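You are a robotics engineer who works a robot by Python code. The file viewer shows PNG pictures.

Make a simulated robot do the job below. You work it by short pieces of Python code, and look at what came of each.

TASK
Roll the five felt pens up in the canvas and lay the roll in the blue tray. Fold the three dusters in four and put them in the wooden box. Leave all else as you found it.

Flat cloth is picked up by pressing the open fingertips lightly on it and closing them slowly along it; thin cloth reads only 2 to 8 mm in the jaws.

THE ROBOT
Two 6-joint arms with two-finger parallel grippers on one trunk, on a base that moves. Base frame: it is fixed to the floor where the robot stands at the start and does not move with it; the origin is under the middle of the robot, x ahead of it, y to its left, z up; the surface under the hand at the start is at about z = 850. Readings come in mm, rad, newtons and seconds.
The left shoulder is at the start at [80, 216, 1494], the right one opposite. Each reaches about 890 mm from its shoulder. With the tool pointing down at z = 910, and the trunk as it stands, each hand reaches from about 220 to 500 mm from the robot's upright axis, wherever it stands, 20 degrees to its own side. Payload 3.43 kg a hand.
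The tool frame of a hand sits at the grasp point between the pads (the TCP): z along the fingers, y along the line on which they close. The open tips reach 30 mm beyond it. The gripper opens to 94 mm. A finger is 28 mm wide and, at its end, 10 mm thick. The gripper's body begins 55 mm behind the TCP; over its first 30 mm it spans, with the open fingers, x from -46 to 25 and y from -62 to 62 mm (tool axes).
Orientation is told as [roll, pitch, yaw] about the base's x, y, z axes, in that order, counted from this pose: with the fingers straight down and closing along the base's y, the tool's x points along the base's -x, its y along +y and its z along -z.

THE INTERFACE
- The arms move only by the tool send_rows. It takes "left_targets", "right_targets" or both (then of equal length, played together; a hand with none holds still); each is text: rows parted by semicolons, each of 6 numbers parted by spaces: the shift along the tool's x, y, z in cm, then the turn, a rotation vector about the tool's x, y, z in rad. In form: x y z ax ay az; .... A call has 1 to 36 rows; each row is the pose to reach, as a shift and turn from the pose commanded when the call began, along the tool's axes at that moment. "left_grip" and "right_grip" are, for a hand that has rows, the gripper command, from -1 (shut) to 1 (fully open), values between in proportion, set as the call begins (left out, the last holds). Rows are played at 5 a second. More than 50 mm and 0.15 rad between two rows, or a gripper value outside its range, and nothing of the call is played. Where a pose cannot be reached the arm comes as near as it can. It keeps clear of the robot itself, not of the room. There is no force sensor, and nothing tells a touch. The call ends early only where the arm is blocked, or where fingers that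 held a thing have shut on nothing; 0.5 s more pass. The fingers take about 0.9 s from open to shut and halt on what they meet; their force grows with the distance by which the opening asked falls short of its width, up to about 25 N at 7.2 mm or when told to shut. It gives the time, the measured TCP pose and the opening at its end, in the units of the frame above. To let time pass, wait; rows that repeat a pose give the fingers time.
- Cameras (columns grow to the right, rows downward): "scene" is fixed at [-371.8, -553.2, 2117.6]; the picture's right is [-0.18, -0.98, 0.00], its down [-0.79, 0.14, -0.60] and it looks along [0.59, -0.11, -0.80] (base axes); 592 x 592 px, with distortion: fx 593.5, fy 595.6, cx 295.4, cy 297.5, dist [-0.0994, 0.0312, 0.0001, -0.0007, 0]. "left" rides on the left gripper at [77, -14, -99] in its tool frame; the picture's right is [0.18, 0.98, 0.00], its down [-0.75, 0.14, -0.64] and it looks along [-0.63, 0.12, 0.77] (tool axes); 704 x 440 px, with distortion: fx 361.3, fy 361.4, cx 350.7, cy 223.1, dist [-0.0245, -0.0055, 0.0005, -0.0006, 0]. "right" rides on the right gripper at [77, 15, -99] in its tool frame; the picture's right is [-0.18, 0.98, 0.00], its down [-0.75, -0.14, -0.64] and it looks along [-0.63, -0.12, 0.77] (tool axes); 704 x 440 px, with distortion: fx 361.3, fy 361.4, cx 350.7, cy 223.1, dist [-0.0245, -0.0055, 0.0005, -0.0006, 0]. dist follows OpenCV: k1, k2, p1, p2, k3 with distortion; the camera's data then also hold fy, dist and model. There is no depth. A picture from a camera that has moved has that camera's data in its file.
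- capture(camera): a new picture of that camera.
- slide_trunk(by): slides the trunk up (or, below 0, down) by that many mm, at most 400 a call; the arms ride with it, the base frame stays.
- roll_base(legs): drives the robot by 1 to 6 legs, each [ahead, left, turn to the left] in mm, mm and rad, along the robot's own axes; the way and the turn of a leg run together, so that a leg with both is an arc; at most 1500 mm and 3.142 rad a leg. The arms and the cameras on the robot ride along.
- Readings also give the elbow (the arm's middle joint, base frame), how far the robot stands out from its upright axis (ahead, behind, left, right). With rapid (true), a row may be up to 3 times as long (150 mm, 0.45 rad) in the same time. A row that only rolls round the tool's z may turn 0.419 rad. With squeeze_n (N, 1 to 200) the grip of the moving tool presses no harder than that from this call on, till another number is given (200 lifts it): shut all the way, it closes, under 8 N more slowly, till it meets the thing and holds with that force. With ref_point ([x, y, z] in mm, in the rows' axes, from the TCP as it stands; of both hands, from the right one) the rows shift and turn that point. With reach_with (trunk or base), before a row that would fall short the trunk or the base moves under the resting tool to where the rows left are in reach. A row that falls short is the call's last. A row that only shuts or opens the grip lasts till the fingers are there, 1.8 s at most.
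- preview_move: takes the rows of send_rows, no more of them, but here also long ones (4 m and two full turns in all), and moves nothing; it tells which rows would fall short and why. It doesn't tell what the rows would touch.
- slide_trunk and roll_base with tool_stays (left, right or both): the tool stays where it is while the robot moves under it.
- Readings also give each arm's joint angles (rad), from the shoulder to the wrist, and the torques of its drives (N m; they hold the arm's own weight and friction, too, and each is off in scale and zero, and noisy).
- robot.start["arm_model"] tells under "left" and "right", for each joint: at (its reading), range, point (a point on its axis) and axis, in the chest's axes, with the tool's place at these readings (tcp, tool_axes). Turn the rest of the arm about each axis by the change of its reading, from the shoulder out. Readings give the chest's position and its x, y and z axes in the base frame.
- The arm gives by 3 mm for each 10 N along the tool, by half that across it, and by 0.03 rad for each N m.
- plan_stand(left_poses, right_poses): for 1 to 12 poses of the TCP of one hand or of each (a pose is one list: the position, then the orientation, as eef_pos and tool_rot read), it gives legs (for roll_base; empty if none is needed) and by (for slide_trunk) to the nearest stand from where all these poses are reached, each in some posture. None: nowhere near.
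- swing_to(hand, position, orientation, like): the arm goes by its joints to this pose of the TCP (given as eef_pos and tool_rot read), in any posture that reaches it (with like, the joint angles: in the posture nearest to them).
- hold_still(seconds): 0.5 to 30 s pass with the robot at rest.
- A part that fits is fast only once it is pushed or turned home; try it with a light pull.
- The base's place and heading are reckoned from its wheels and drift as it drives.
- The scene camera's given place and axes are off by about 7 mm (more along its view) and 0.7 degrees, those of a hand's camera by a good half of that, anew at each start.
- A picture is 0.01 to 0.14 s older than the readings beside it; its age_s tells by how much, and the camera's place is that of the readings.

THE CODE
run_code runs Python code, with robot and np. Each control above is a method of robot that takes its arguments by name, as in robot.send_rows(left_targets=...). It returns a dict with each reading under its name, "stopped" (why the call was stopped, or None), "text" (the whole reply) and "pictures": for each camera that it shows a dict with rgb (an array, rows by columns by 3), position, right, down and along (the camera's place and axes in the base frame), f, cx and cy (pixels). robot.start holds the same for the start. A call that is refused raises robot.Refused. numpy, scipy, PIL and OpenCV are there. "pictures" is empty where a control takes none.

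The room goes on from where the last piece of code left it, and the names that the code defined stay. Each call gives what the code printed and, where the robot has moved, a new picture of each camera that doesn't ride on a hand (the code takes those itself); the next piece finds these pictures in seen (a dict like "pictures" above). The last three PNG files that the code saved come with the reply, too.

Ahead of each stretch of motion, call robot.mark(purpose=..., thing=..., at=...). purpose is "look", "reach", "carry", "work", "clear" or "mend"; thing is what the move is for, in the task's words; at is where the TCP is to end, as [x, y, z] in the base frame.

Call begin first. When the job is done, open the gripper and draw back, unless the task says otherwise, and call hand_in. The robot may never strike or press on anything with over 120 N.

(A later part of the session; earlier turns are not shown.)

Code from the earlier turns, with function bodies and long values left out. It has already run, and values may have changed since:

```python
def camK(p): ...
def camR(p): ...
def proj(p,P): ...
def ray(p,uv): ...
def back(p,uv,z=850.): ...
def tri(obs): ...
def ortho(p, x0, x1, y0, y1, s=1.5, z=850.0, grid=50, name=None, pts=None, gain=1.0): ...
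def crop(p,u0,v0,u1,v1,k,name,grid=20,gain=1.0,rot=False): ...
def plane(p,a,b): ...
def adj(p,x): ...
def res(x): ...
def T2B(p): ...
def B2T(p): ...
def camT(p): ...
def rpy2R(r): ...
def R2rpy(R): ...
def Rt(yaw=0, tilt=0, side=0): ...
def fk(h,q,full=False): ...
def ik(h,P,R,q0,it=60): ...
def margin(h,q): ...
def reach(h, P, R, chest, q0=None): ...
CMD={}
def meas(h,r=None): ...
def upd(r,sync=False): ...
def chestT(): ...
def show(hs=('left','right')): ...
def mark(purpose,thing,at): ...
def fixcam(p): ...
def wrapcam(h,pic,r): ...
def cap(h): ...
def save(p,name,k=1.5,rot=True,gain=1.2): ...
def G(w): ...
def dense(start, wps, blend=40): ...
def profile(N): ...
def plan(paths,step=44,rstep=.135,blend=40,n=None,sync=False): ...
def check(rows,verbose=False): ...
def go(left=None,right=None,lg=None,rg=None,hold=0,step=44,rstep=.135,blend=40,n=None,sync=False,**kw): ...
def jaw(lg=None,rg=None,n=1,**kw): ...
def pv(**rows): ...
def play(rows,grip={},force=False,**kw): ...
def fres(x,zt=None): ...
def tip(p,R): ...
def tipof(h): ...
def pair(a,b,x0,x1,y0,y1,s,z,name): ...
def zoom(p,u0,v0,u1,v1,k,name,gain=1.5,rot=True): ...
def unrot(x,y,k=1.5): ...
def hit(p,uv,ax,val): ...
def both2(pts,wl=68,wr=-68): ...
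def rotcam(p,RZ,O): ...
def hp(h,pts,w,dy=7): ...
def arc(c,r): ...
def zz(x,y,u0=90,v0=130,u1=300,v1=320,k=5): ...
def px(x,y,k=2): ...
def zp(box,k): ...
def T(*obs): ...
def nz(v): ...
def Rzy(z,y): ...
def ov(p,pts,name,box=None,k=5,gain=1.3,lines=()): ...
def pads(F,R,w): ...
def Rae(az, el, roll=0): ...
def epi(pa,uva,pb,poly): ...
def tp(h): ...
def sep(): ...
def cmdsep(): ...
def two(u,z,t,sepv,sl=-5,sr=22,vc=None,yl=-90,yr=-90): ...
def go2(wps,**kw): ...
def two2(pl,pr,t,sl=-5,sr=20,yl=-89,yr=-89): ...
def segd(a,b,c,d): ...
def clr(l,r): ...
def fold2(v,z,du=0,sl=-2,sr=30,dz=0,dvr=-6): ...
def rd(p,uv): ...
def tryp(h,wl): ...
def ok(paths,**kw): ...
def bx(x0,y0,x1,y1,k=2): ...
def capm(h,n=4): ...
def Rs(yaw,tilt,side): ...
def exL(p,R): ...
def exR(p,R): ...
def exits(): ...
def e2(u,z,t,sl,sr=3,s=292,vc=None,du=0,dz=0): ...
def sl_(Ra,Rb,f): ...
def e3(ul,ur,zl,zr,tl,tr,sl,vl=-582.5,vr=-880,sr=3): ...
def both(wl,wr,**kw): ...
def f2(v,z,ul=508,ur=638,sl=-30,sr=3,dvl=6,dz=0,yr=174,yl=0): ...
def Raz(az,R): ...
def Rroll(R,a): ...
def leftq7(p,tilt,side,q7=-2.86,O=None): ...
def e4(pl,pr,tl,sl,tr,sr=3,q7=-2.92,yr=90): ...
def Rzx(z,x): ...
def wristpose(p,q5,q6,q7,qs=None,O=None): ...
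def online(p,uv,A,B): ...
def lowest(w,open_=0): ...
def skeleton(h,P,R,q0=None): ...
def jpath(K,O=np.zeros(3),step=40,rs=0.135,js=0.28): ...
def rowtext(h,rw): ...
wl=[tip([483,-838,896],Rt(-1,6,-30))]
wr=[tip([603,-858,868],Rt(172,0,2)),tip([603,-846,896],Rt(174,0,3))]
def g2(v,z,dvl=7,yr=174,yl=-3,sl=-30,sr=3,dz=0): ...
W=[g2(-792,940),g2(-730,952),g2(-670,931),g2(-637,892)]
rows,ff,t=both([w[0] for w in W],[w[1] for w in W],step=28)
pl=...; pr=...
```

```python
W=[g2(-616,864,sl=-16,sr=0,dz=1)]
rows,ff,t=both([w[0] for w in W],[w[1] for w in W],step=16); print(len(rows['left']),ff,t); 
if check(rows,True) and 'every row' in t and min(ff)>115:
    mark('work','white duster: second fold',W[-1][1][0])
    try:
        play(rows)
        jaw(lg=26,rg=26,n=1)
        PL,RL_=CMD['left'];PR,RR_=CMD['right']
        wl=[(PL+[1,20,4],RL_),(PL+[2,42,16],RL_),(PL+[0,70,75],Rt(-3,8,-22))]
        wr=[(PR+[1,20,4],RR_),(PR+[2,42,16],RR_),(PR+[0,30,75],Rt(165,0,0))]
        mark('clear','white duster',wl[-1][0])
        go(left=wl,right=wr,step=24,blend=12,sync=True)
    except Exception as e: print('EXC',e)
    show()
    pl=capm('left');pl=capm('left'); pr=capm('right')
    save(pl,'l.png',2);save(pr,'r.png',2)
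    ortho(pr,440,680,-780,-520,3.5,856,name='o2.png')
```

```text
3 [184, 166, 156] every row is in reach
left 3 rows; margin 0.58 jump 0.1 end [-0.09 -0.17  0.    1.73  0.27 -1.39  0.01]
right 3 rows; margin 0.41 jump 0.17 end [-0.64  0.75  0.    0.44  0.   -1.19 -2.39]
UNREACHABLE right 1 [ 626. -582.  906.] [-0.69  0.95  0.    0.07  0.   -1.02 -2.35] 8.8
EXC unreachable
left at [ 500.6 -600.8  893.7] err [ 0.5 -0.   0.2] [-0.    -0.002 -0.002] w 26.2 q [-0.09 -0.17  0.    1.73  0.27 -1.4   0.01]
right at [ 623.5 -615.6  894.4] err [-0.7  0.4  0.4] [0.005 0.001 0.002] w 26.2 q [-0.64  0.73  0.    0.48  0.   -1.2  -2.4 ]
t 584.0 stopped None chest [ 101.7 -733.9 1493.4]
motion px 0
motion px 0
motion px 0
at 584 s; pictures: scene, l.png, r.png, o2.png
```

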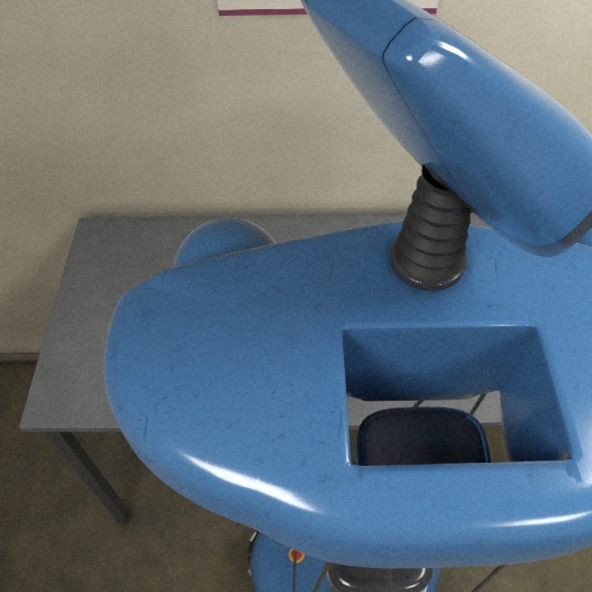

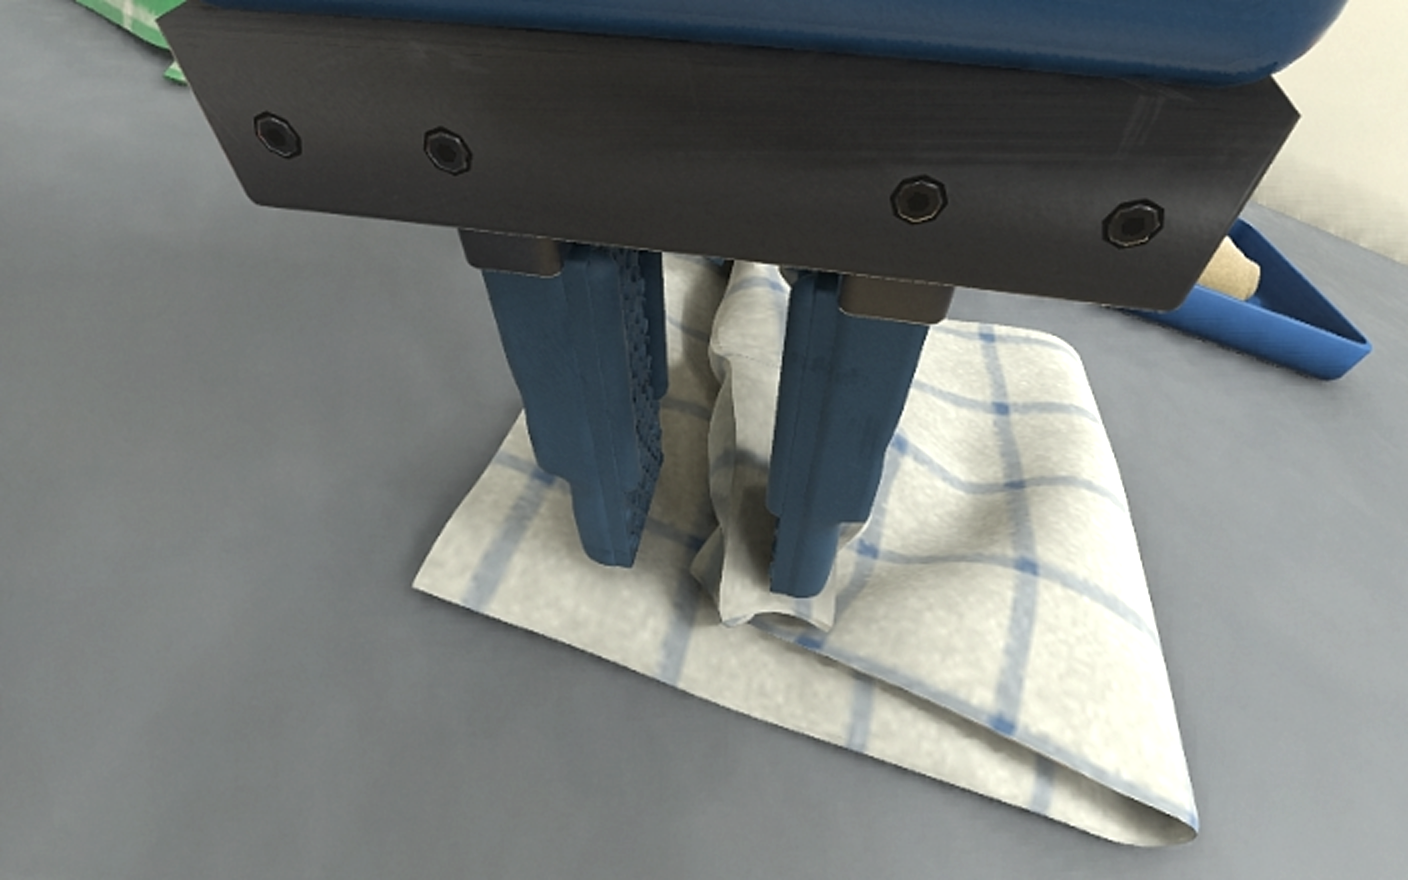

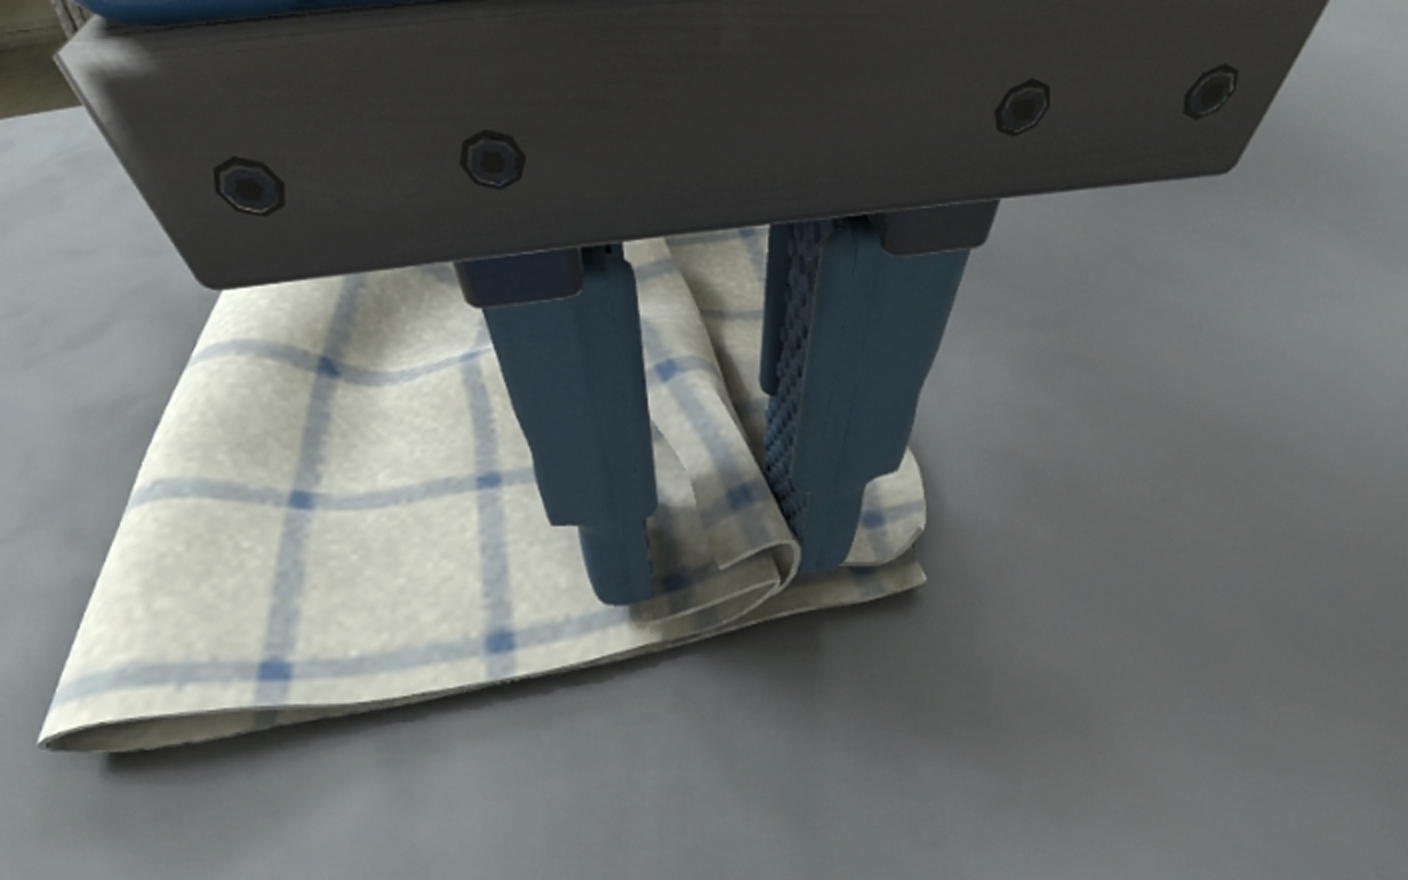

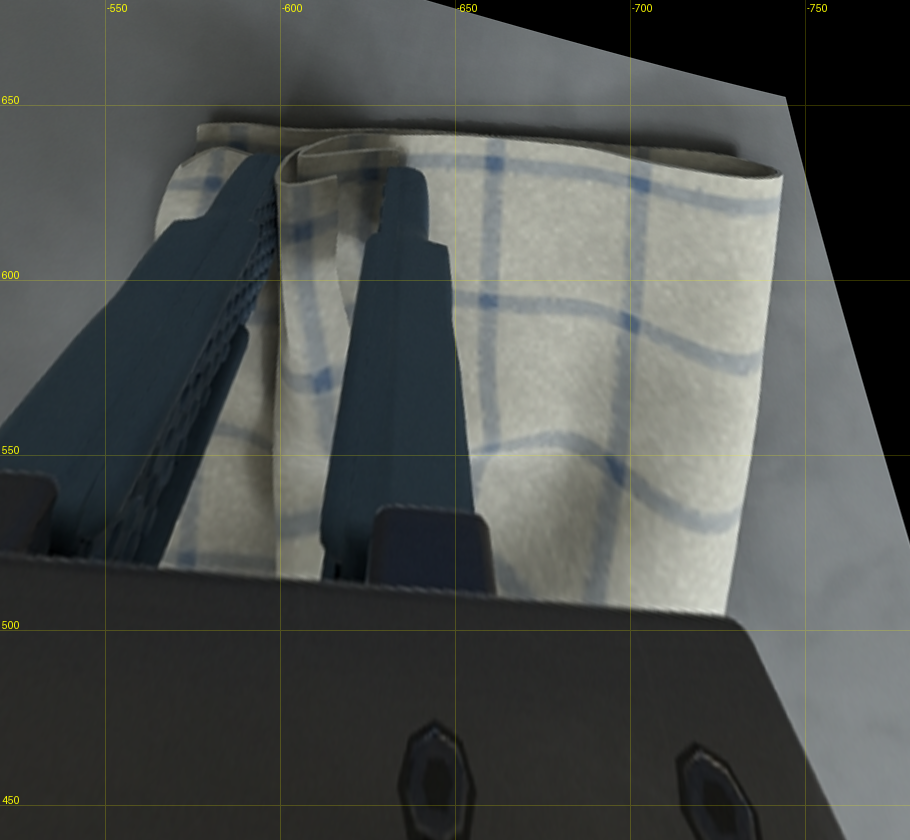

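```python
wl=[tip([505,-616,865],Rt(-3,6,-4))]; wr=[tip([624,-620,868],Rt(174,3,10))]
rows,ff,t=both(wl,wr,step=16); print(len(rows['left']),ff,t)
if check(rows,True) and 'every row' in t and min(ff)>115:
    mark('clear','white duster: free the hem',wr[-1][0])
    try: play(rows,{'left':50,'right':50})
    except Exception as e: print('EXC',e)
    show()
    pl=capm('left');pl=capm('left'); pr=capm('right')
    save(pl,'l.png',2);save(pr,'r.png',2)
```

```text
2 [137, 126] every row is in reach
left 2 rows; margin 0.54 jump 0.15 end [-0.27 -0.12  0.    1.71  0.04 -1.47  0.21]
right 2 rows; margin 0.52 jump 0.27 end [-0.59  0.52  0.    0.85  0.12 -1.23 -2.48]
left at [ 502.  -614.   894.9] err [ 0.1 -0.1  0.1] [ 0.003 -0.007 -0.003] w 50.4 q [-0.27 -0.13  0.    1.72  0.04 -1.46  0.21]
right at [ 621.8 -625.   898.4] err [-0.7  0.2  0.9] [-0.001  0.004  0.001] w 50.2 q [-0.59  0.52  0.    0.85  0.12 -1.24 -2.48]
t 585.2 stopped None chest [ 101.6 -734.2 1493.4]
motion px 0
motion px 0
motion px 0
at 585 s; pictures: scene, l.png, r.png
```

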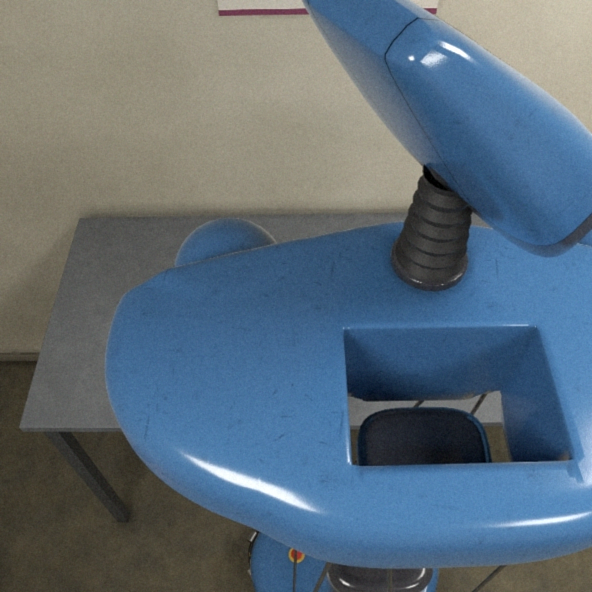

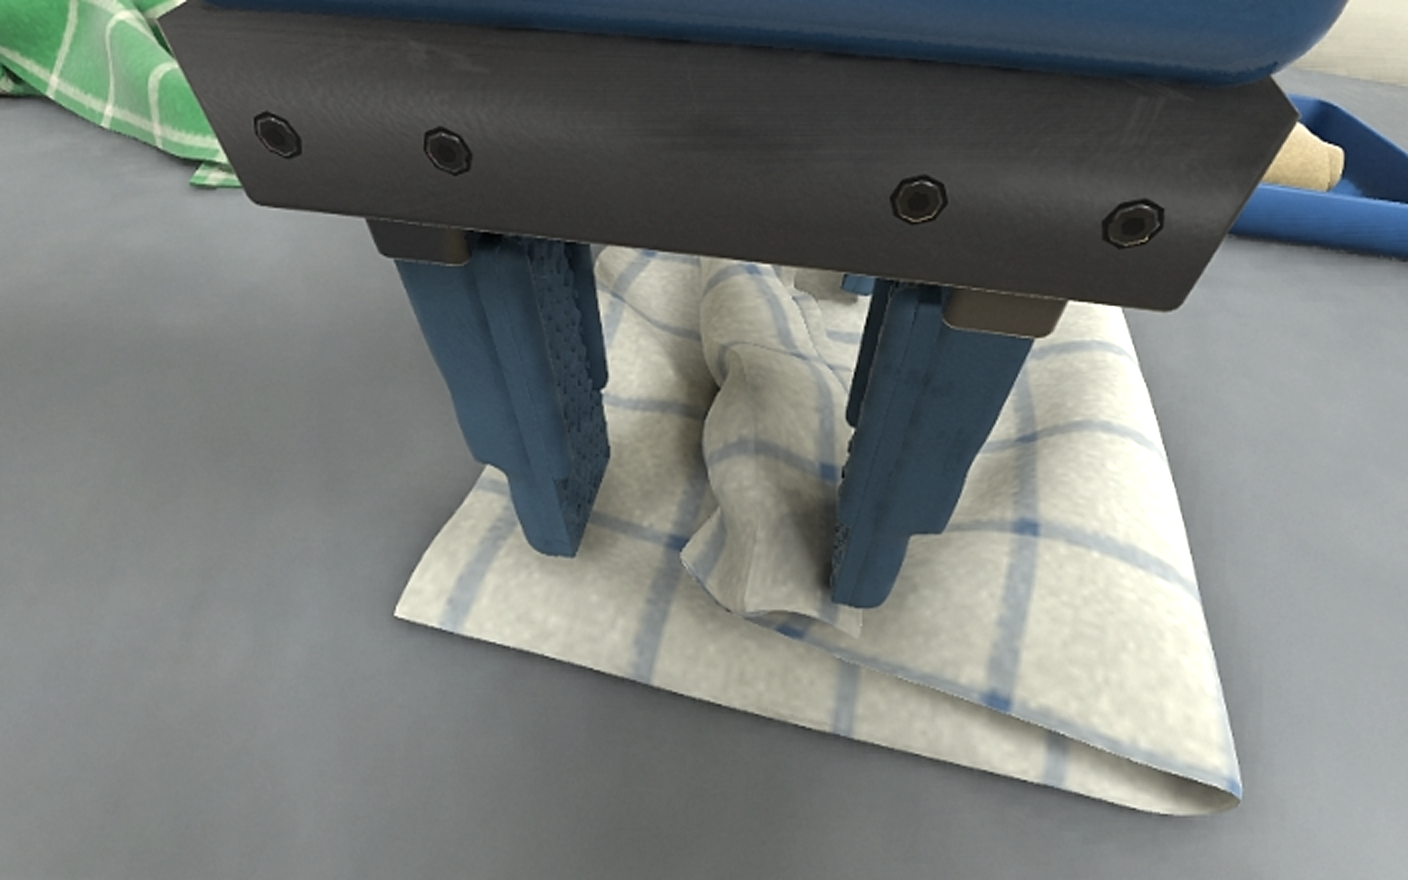

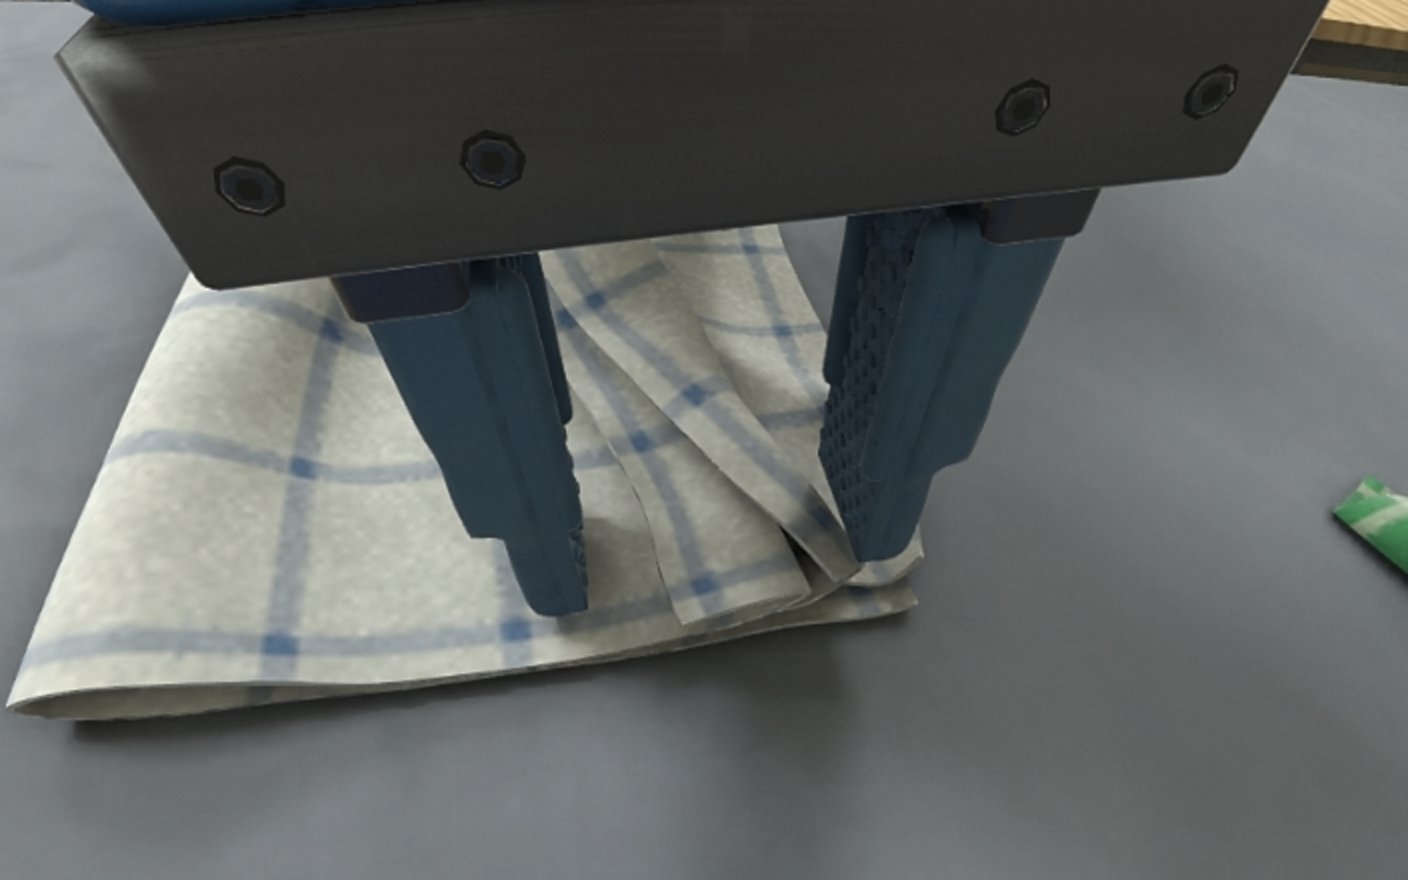

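```python
try:
    mark('clear','white duster: free the hem',tip([505,-625,865],Rt(-3,6,-4))[0])
    go(left=[tip([504,-626,865],Rt(-3,6,-4))],step=10,n=2)
except Exception as e: print('EXC',e)
show()
pl=capm('left');pl=capm('left'); pr=capm('right')
save(pl,'l.png',2);save(pr,'r.png',2)
```

```text
left at [ 500.9 -624.8  895. ] err [ 0.1 -0.9  0.2] [ 0.003 -0.007 -0.003] w 50.4 q [-0.3  -0.12  0.    1.71  0.03 -1.46  0.24]
right at [ 621.9 -625.2  898.4] err [-0.5  0.   0.9] [-0.001  0.004  0.001] w 50.2 q [-0.59  0.52  0.    0.85  0.12 -1.24 -2.48]
t 586.0 stopped None chest [ 101.6 -734.4 1493.4]
motion px 0
motion px 0
motion px 23319
at 586 s; pictures: scene, l.png, r.png
```

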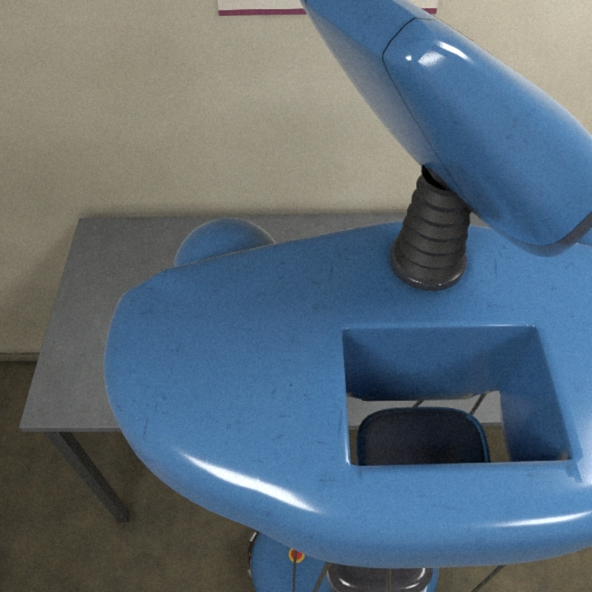

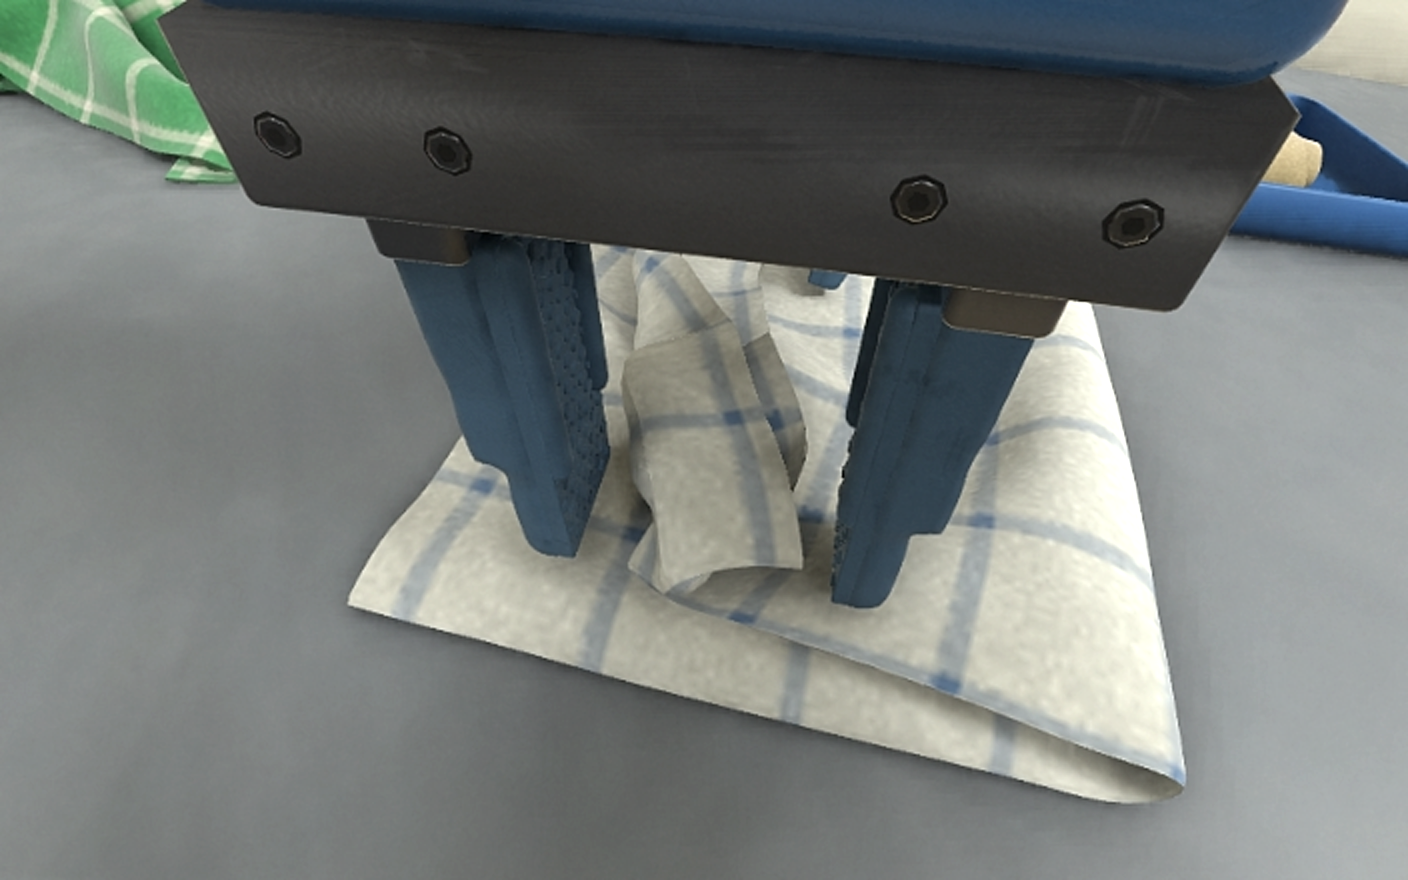

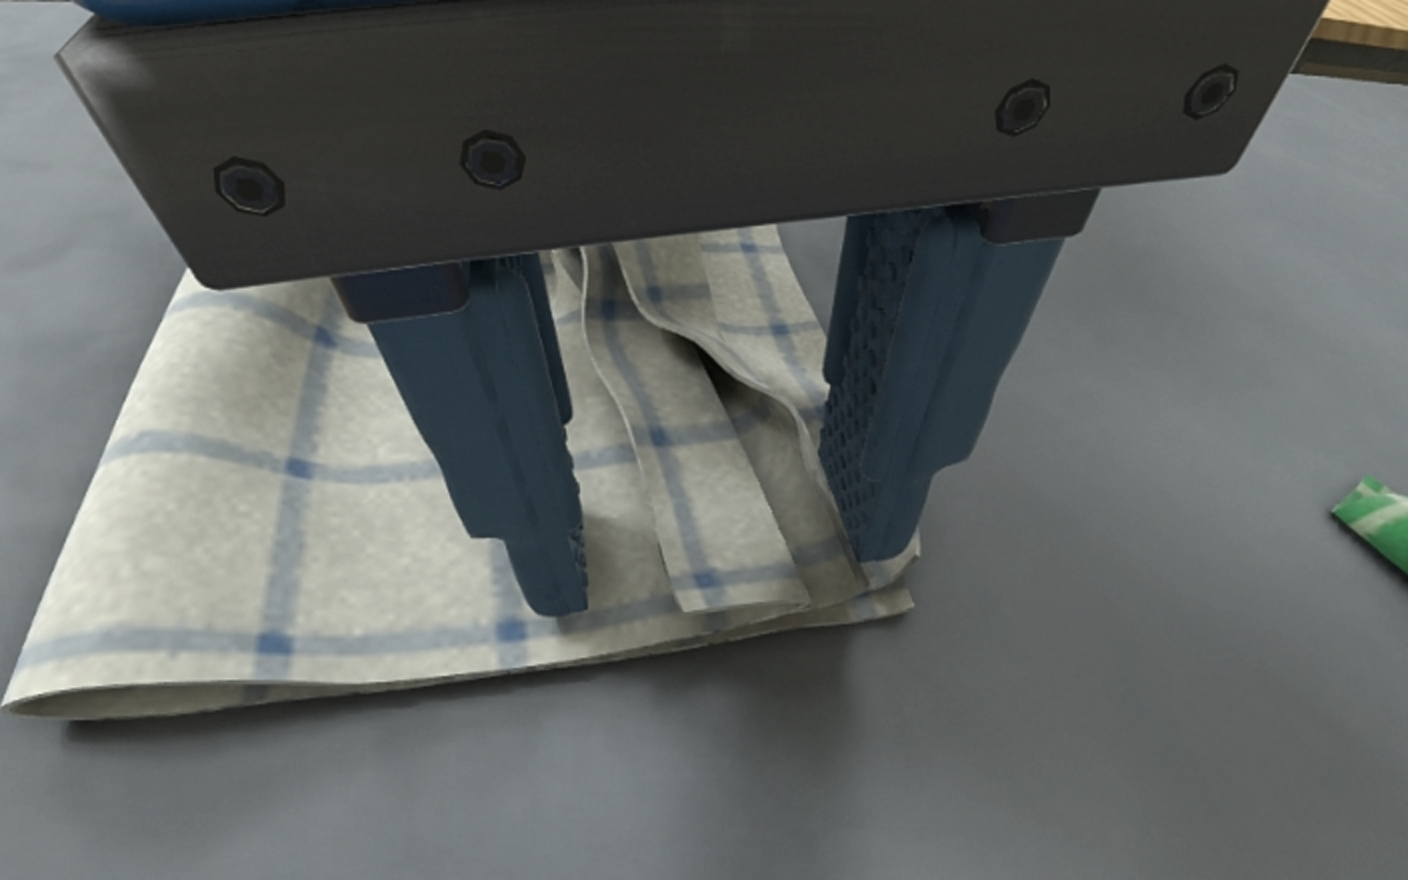

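```python
wl=[tip([504,-608,867],Rt(-3,6,-4)),tip([505,-580,872],Rt(-3,6,-4)),tip([507,-548,874],Rt(-3,6,-6)),tip([505,-520,930],Rt(-3,8,-14))]
wr=[tip([622,-606,871],Rt(174,4,12)),tip([623,-578,877],Rt(174,6,17)),tip([624,-548,880],Rt(174,8,20)),tip([612,-560,940],Rt(165,6,16))]
rows,ff,t=both(wl,wr,step=20,blend=14); print(len(rows['left']),ff,t)
if check(rows,True) and 'every row' in t and min(ff)>112:
    mark('work','white duster: turn the hem over',wr[-1][0])
    try: play(rows)
    except Exception as e: print('EXC',e)
    show()
    pl=capm('left');pl=capm('left'); pr=capm('right')
    save(pl,'l.png',2);save(pr,'r.png',2)
    ortho(pr,440,680,-780,-520,3.5,858,name='o2.png')
```

```text
9 [123, 130, 137, 145, 154, 168, 181, 193, 198] every row is in reach
left 9 rows; margin 0.34 jump 0.07 end [ 0.18 -0.16  0.    1.93  0.27 -1.67 -0.2 ]
right 9 rows; margin 0.53 jump 0.09 end [-0.67  0.48  0.    1.13  0.15 -1.35 -2.22]
left at [ 500.7 -513.5  958.7] err [-0.1 -0.7 -0.1] [ 0.001 -0.003  0.001] w 50.4 q [ 0.18 -0.16  0.    1.93  0.26 -1.67 -0.19]
right at [ 608.2 -568.   969.5] err [-0.7  0.3  0.8] [0.003 0.005 0.003] w 50.2 q [-0.67  0.48  0.    1.13  0.16 -1.36 -2.22]
t 588.4 stopped None chest [ 101.5 -733.9 1493.4]
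motion px 0
motion px 27314
motion px 0
at 588 s; pictures: scene, l.png, r.png, o2.png
```

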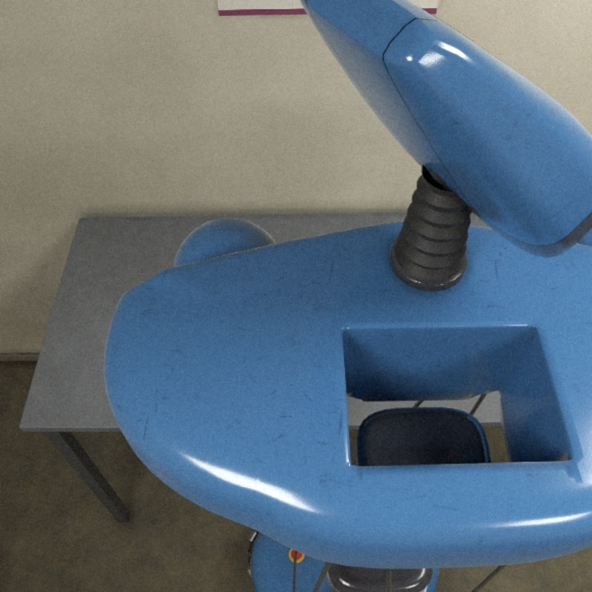

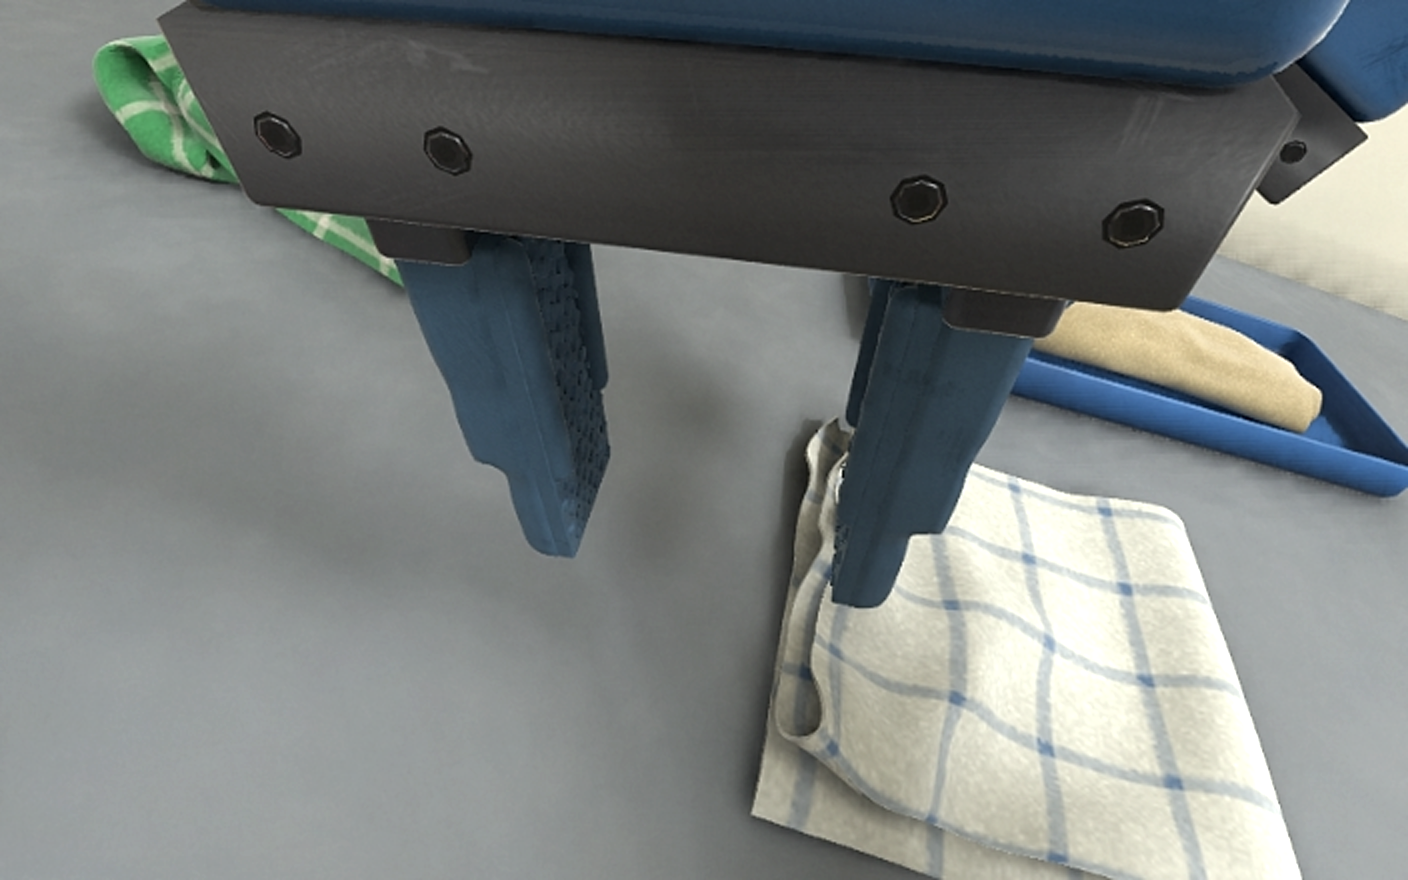

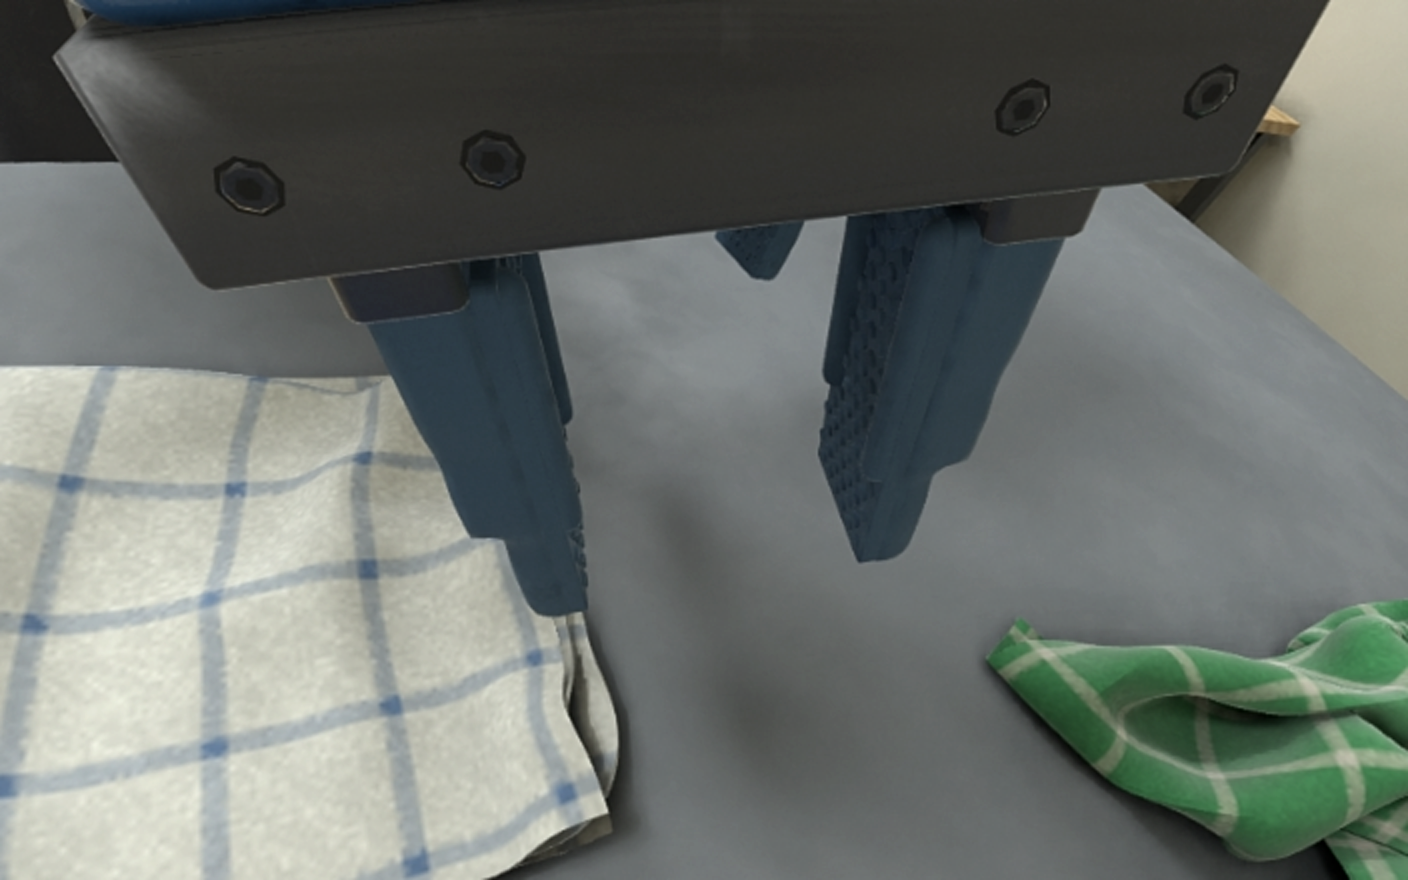

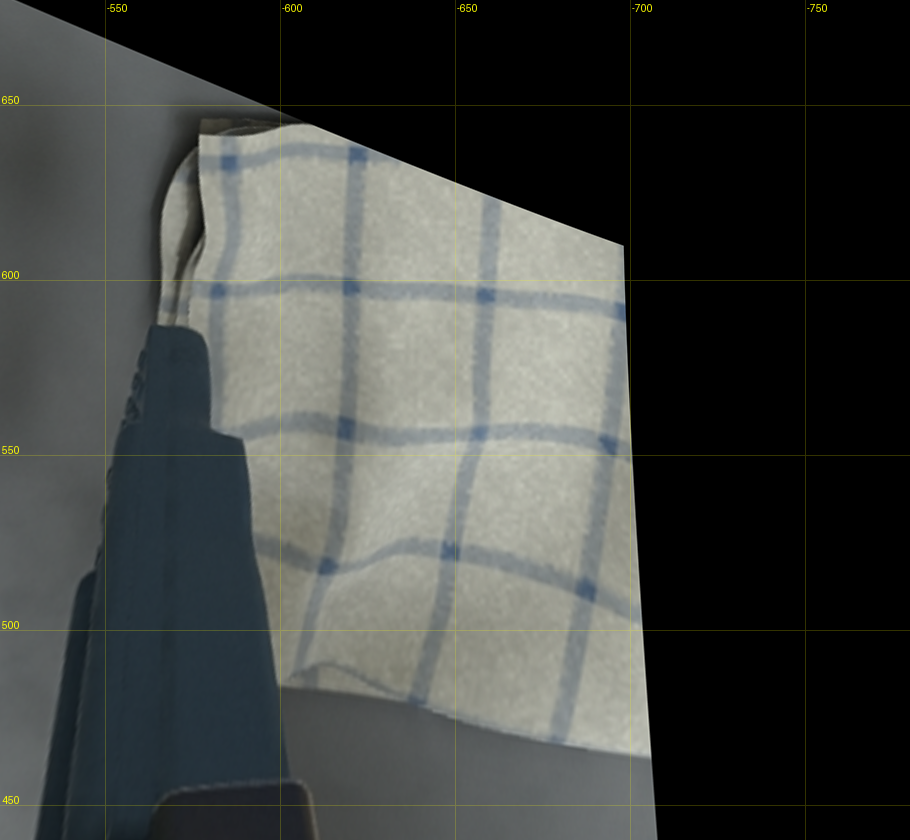

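```python
QSEED={}
wl=[tip([560,-440,970],Rt(0,12,-8)),tip([660,-350,985],Rt(0,14,0))]
wr=[tip([590,-630,935],Rt(169,3,8)),tip([556,-716,905],Rt(174,0,0))]
rows,ff,t=both(wl,wr,step=40); print(len(rows['left']),ff,t)
if check(rows,True) and 'every row' in t and min(ff)>112:
    mark('reach','white duster: middle of its fold',wr[-1][0])
    try: play(rows,{'left':40,'right':46})
    except Exception as e: print('EXC',e)
    show()
    pl=capm('left');pl=capm('left'); pr=capm('right')
    save(pl,'l.png',2);save(pr,'r.png',2)
    ortho(pr,440,680,-780,-520,3.5,860,name='o2.png'); print(pr['position'])
```

```text
8 [207, 225, 252, 278, 296, 310, 320, 325] every row is in reach
left 8 rows; margin 0.28 jump 0.09 end [ 0.37  0.29  0.    1.57  0.09 -1.63 -0.36]
right 8 rows; margin 0.35 jump 0.08 end [-0.55  0.24  0.    1.42  0.   -1.66 -2.48]
left at [ 652.7 -349.5 1014. ] err [-0.1  0.5 -0.1] [-0.005 -0.002 -0.003] w 41.2 q [ 0.38  0.29  0.    1.57  0.1  -1.64 -0.37]
right at [ 555.5 -716.2  935.9] err [-0.5 -0.2  0.9] [ 0.005  0.003 -0.002] w 46.2 q [-0.55  0.23  0.    1.43  0.01 -1.66 -2.48]
t 590.6 stopped None chest [ 101.7 -733.9 1493.4]
motion px 7083
motion px 0
motion px 607
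[ 631.58383046 -741.49493541 1029.14466332]
at 591 s; pictures: scene, l.png, r.png, o2.png
```

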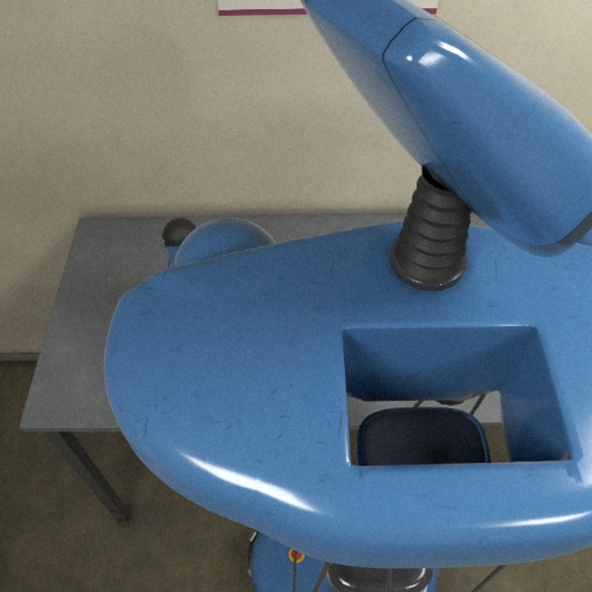

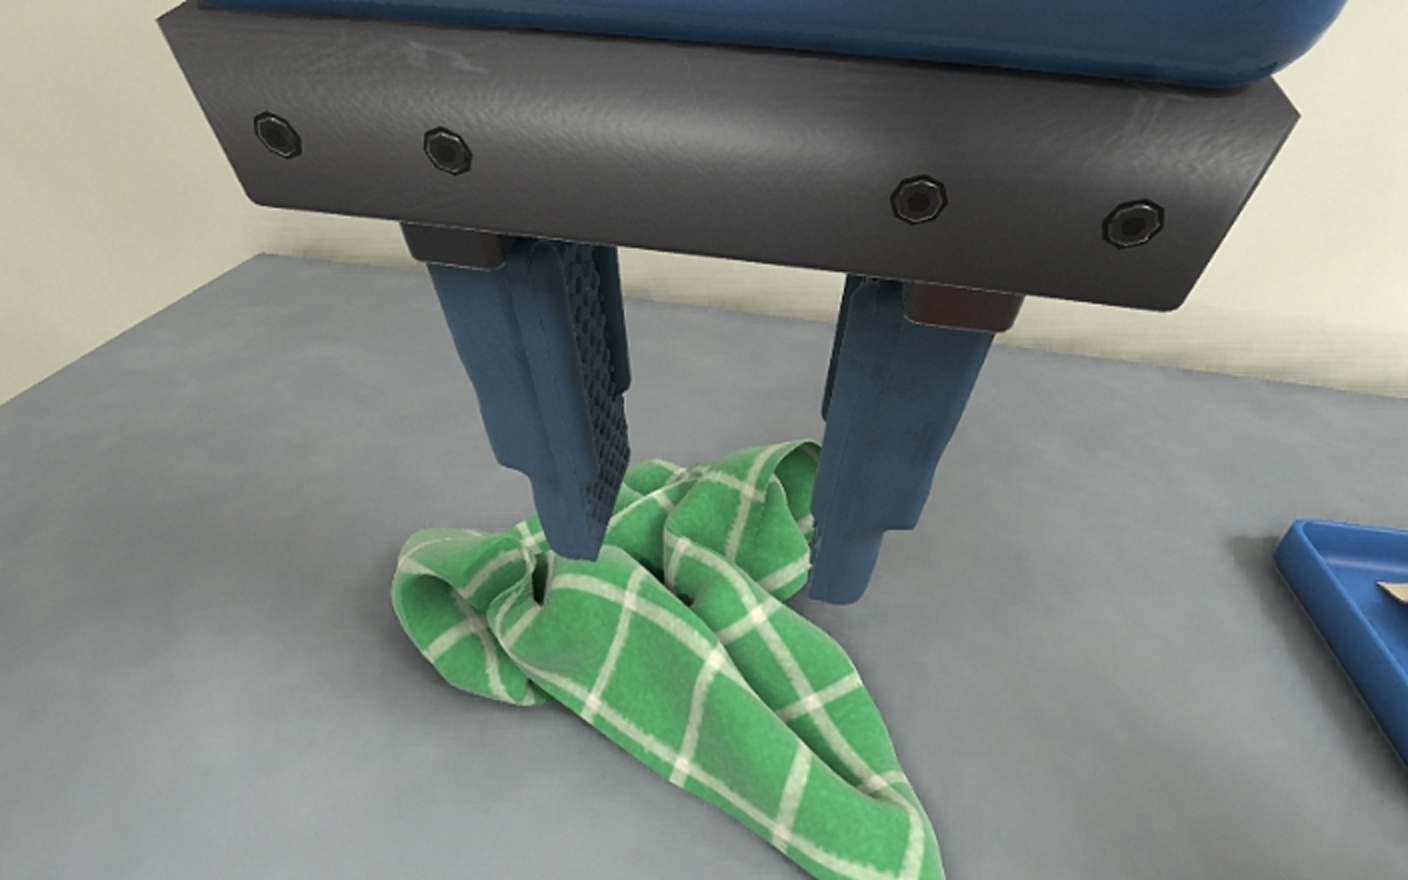

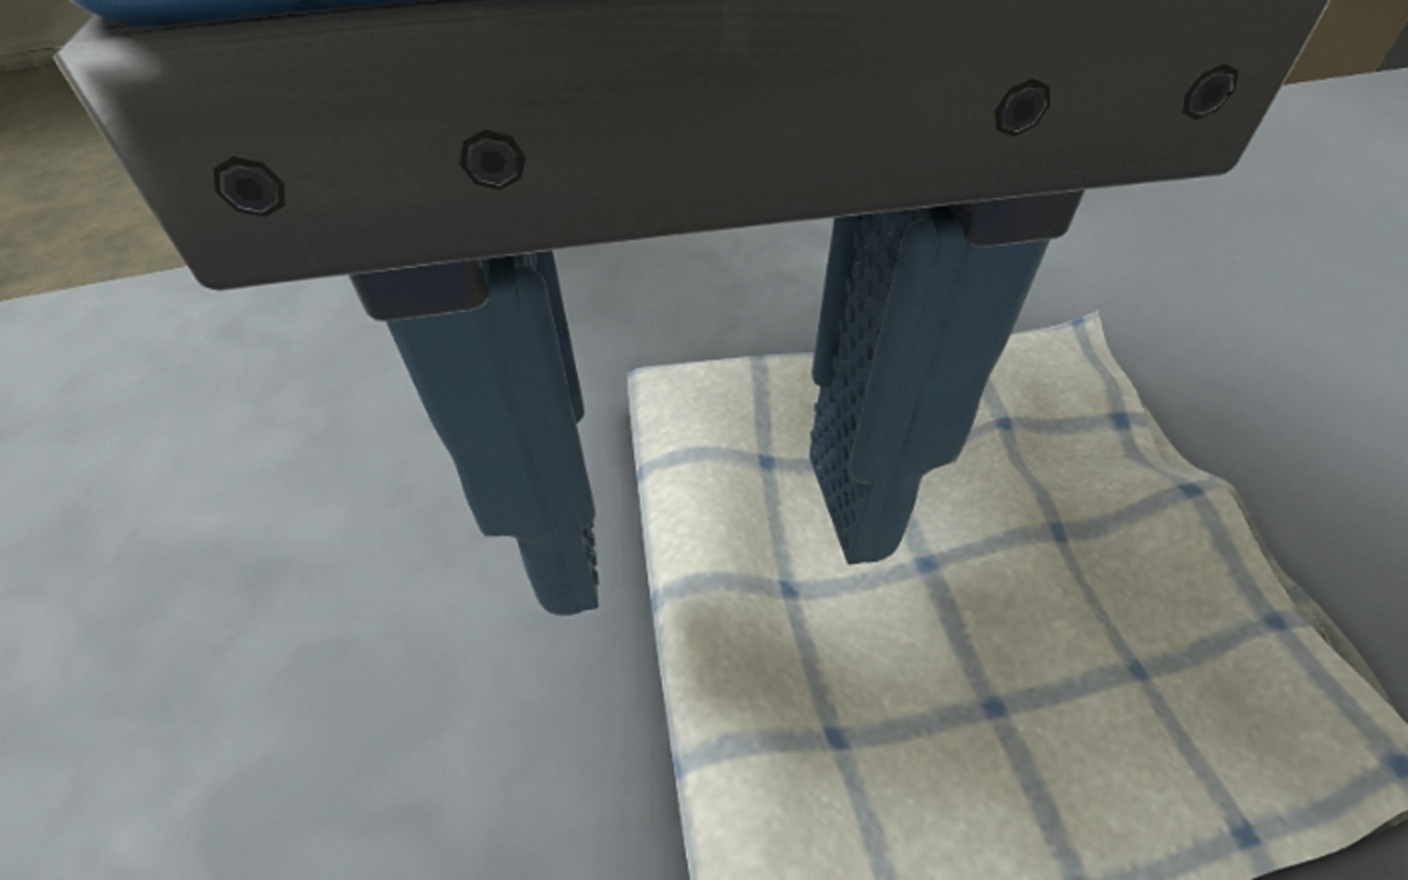

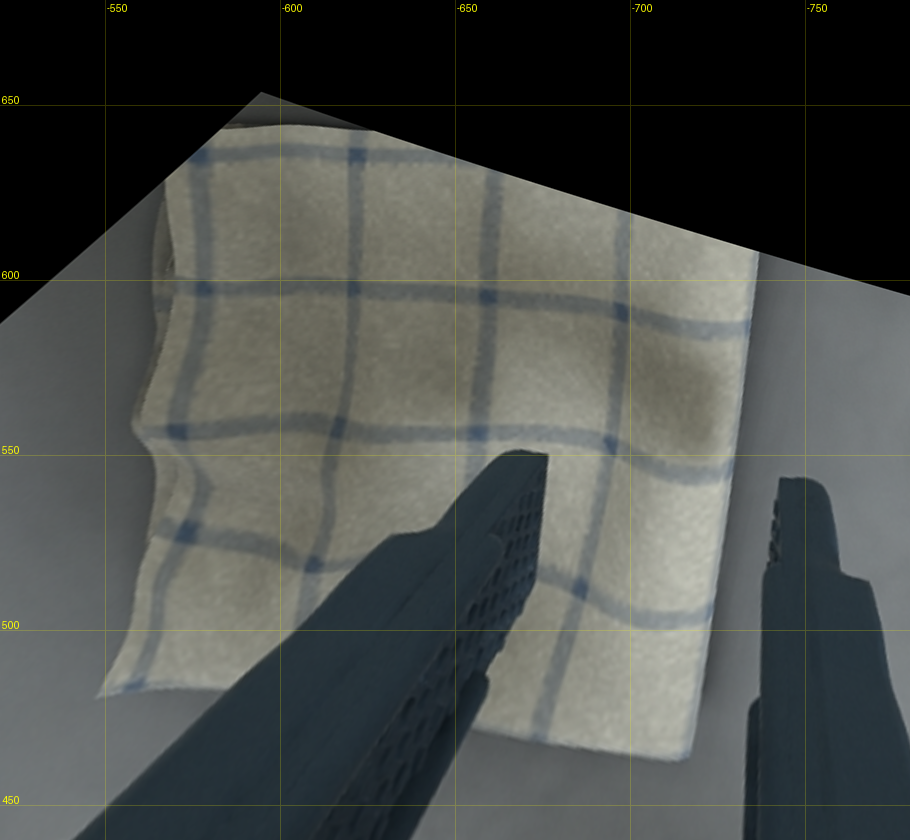

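```python
pg=pl
Rp=Rt(172,0,0)
mark('reach','white duster: middle of its fold',tip([553,-710,853.3],Rp)[0])
try:
    go(right=[tip([553,-710.5,853.3],Rp)],rg=50,step=18)
    show(('right',))
    go(right=[tip([554.5,-700,853.3],Rp)],rg=0,n=14,squeeze_n=7)
    show(('right',))
except Exception as e: print('EXC',e)
pr=capm('right');pr=capm('right'); show(('right',))
save(pr,'r.png',2); zoom(pr,*bx(560,380,900,760),5,'z1.png',1.6)
```

```text
right at [ 552.8 -709.9  884.3] err [-0.2  0.6  1. ] [ 0.005  0.008 -0.002] w 50.2 q [-0.56  0.26  0.    1.23  0.01 -1.49 -2.43]
t 591.8 stopped None chest [ 101.7 -733.9 1493.4]
right at [ 553.9 -700.1  884.7] err [-0.6 -0.1  1.4] [-0.001  0.005  0.   ] w 13.7 q [-0.58  0.28  0.    1.2   0.   -1.48 -2.41]
t 597.8 stopped None chest [ 101.7 -734.  1493.4]
motion px 0
motion px 0
right at [ 553.9 -700.1  884.7] err [-0.6 -0.1  1.4] [-0.001  0.005  0.   ] w 13.7 q [-0.58  0.28  0.    1.2   0.   -1.48 -2.41]
t 597.8 stopped None chest [ 101.7 -734.  1493.4]
at 598 s; pictures: scene, r.png, z1.png
```

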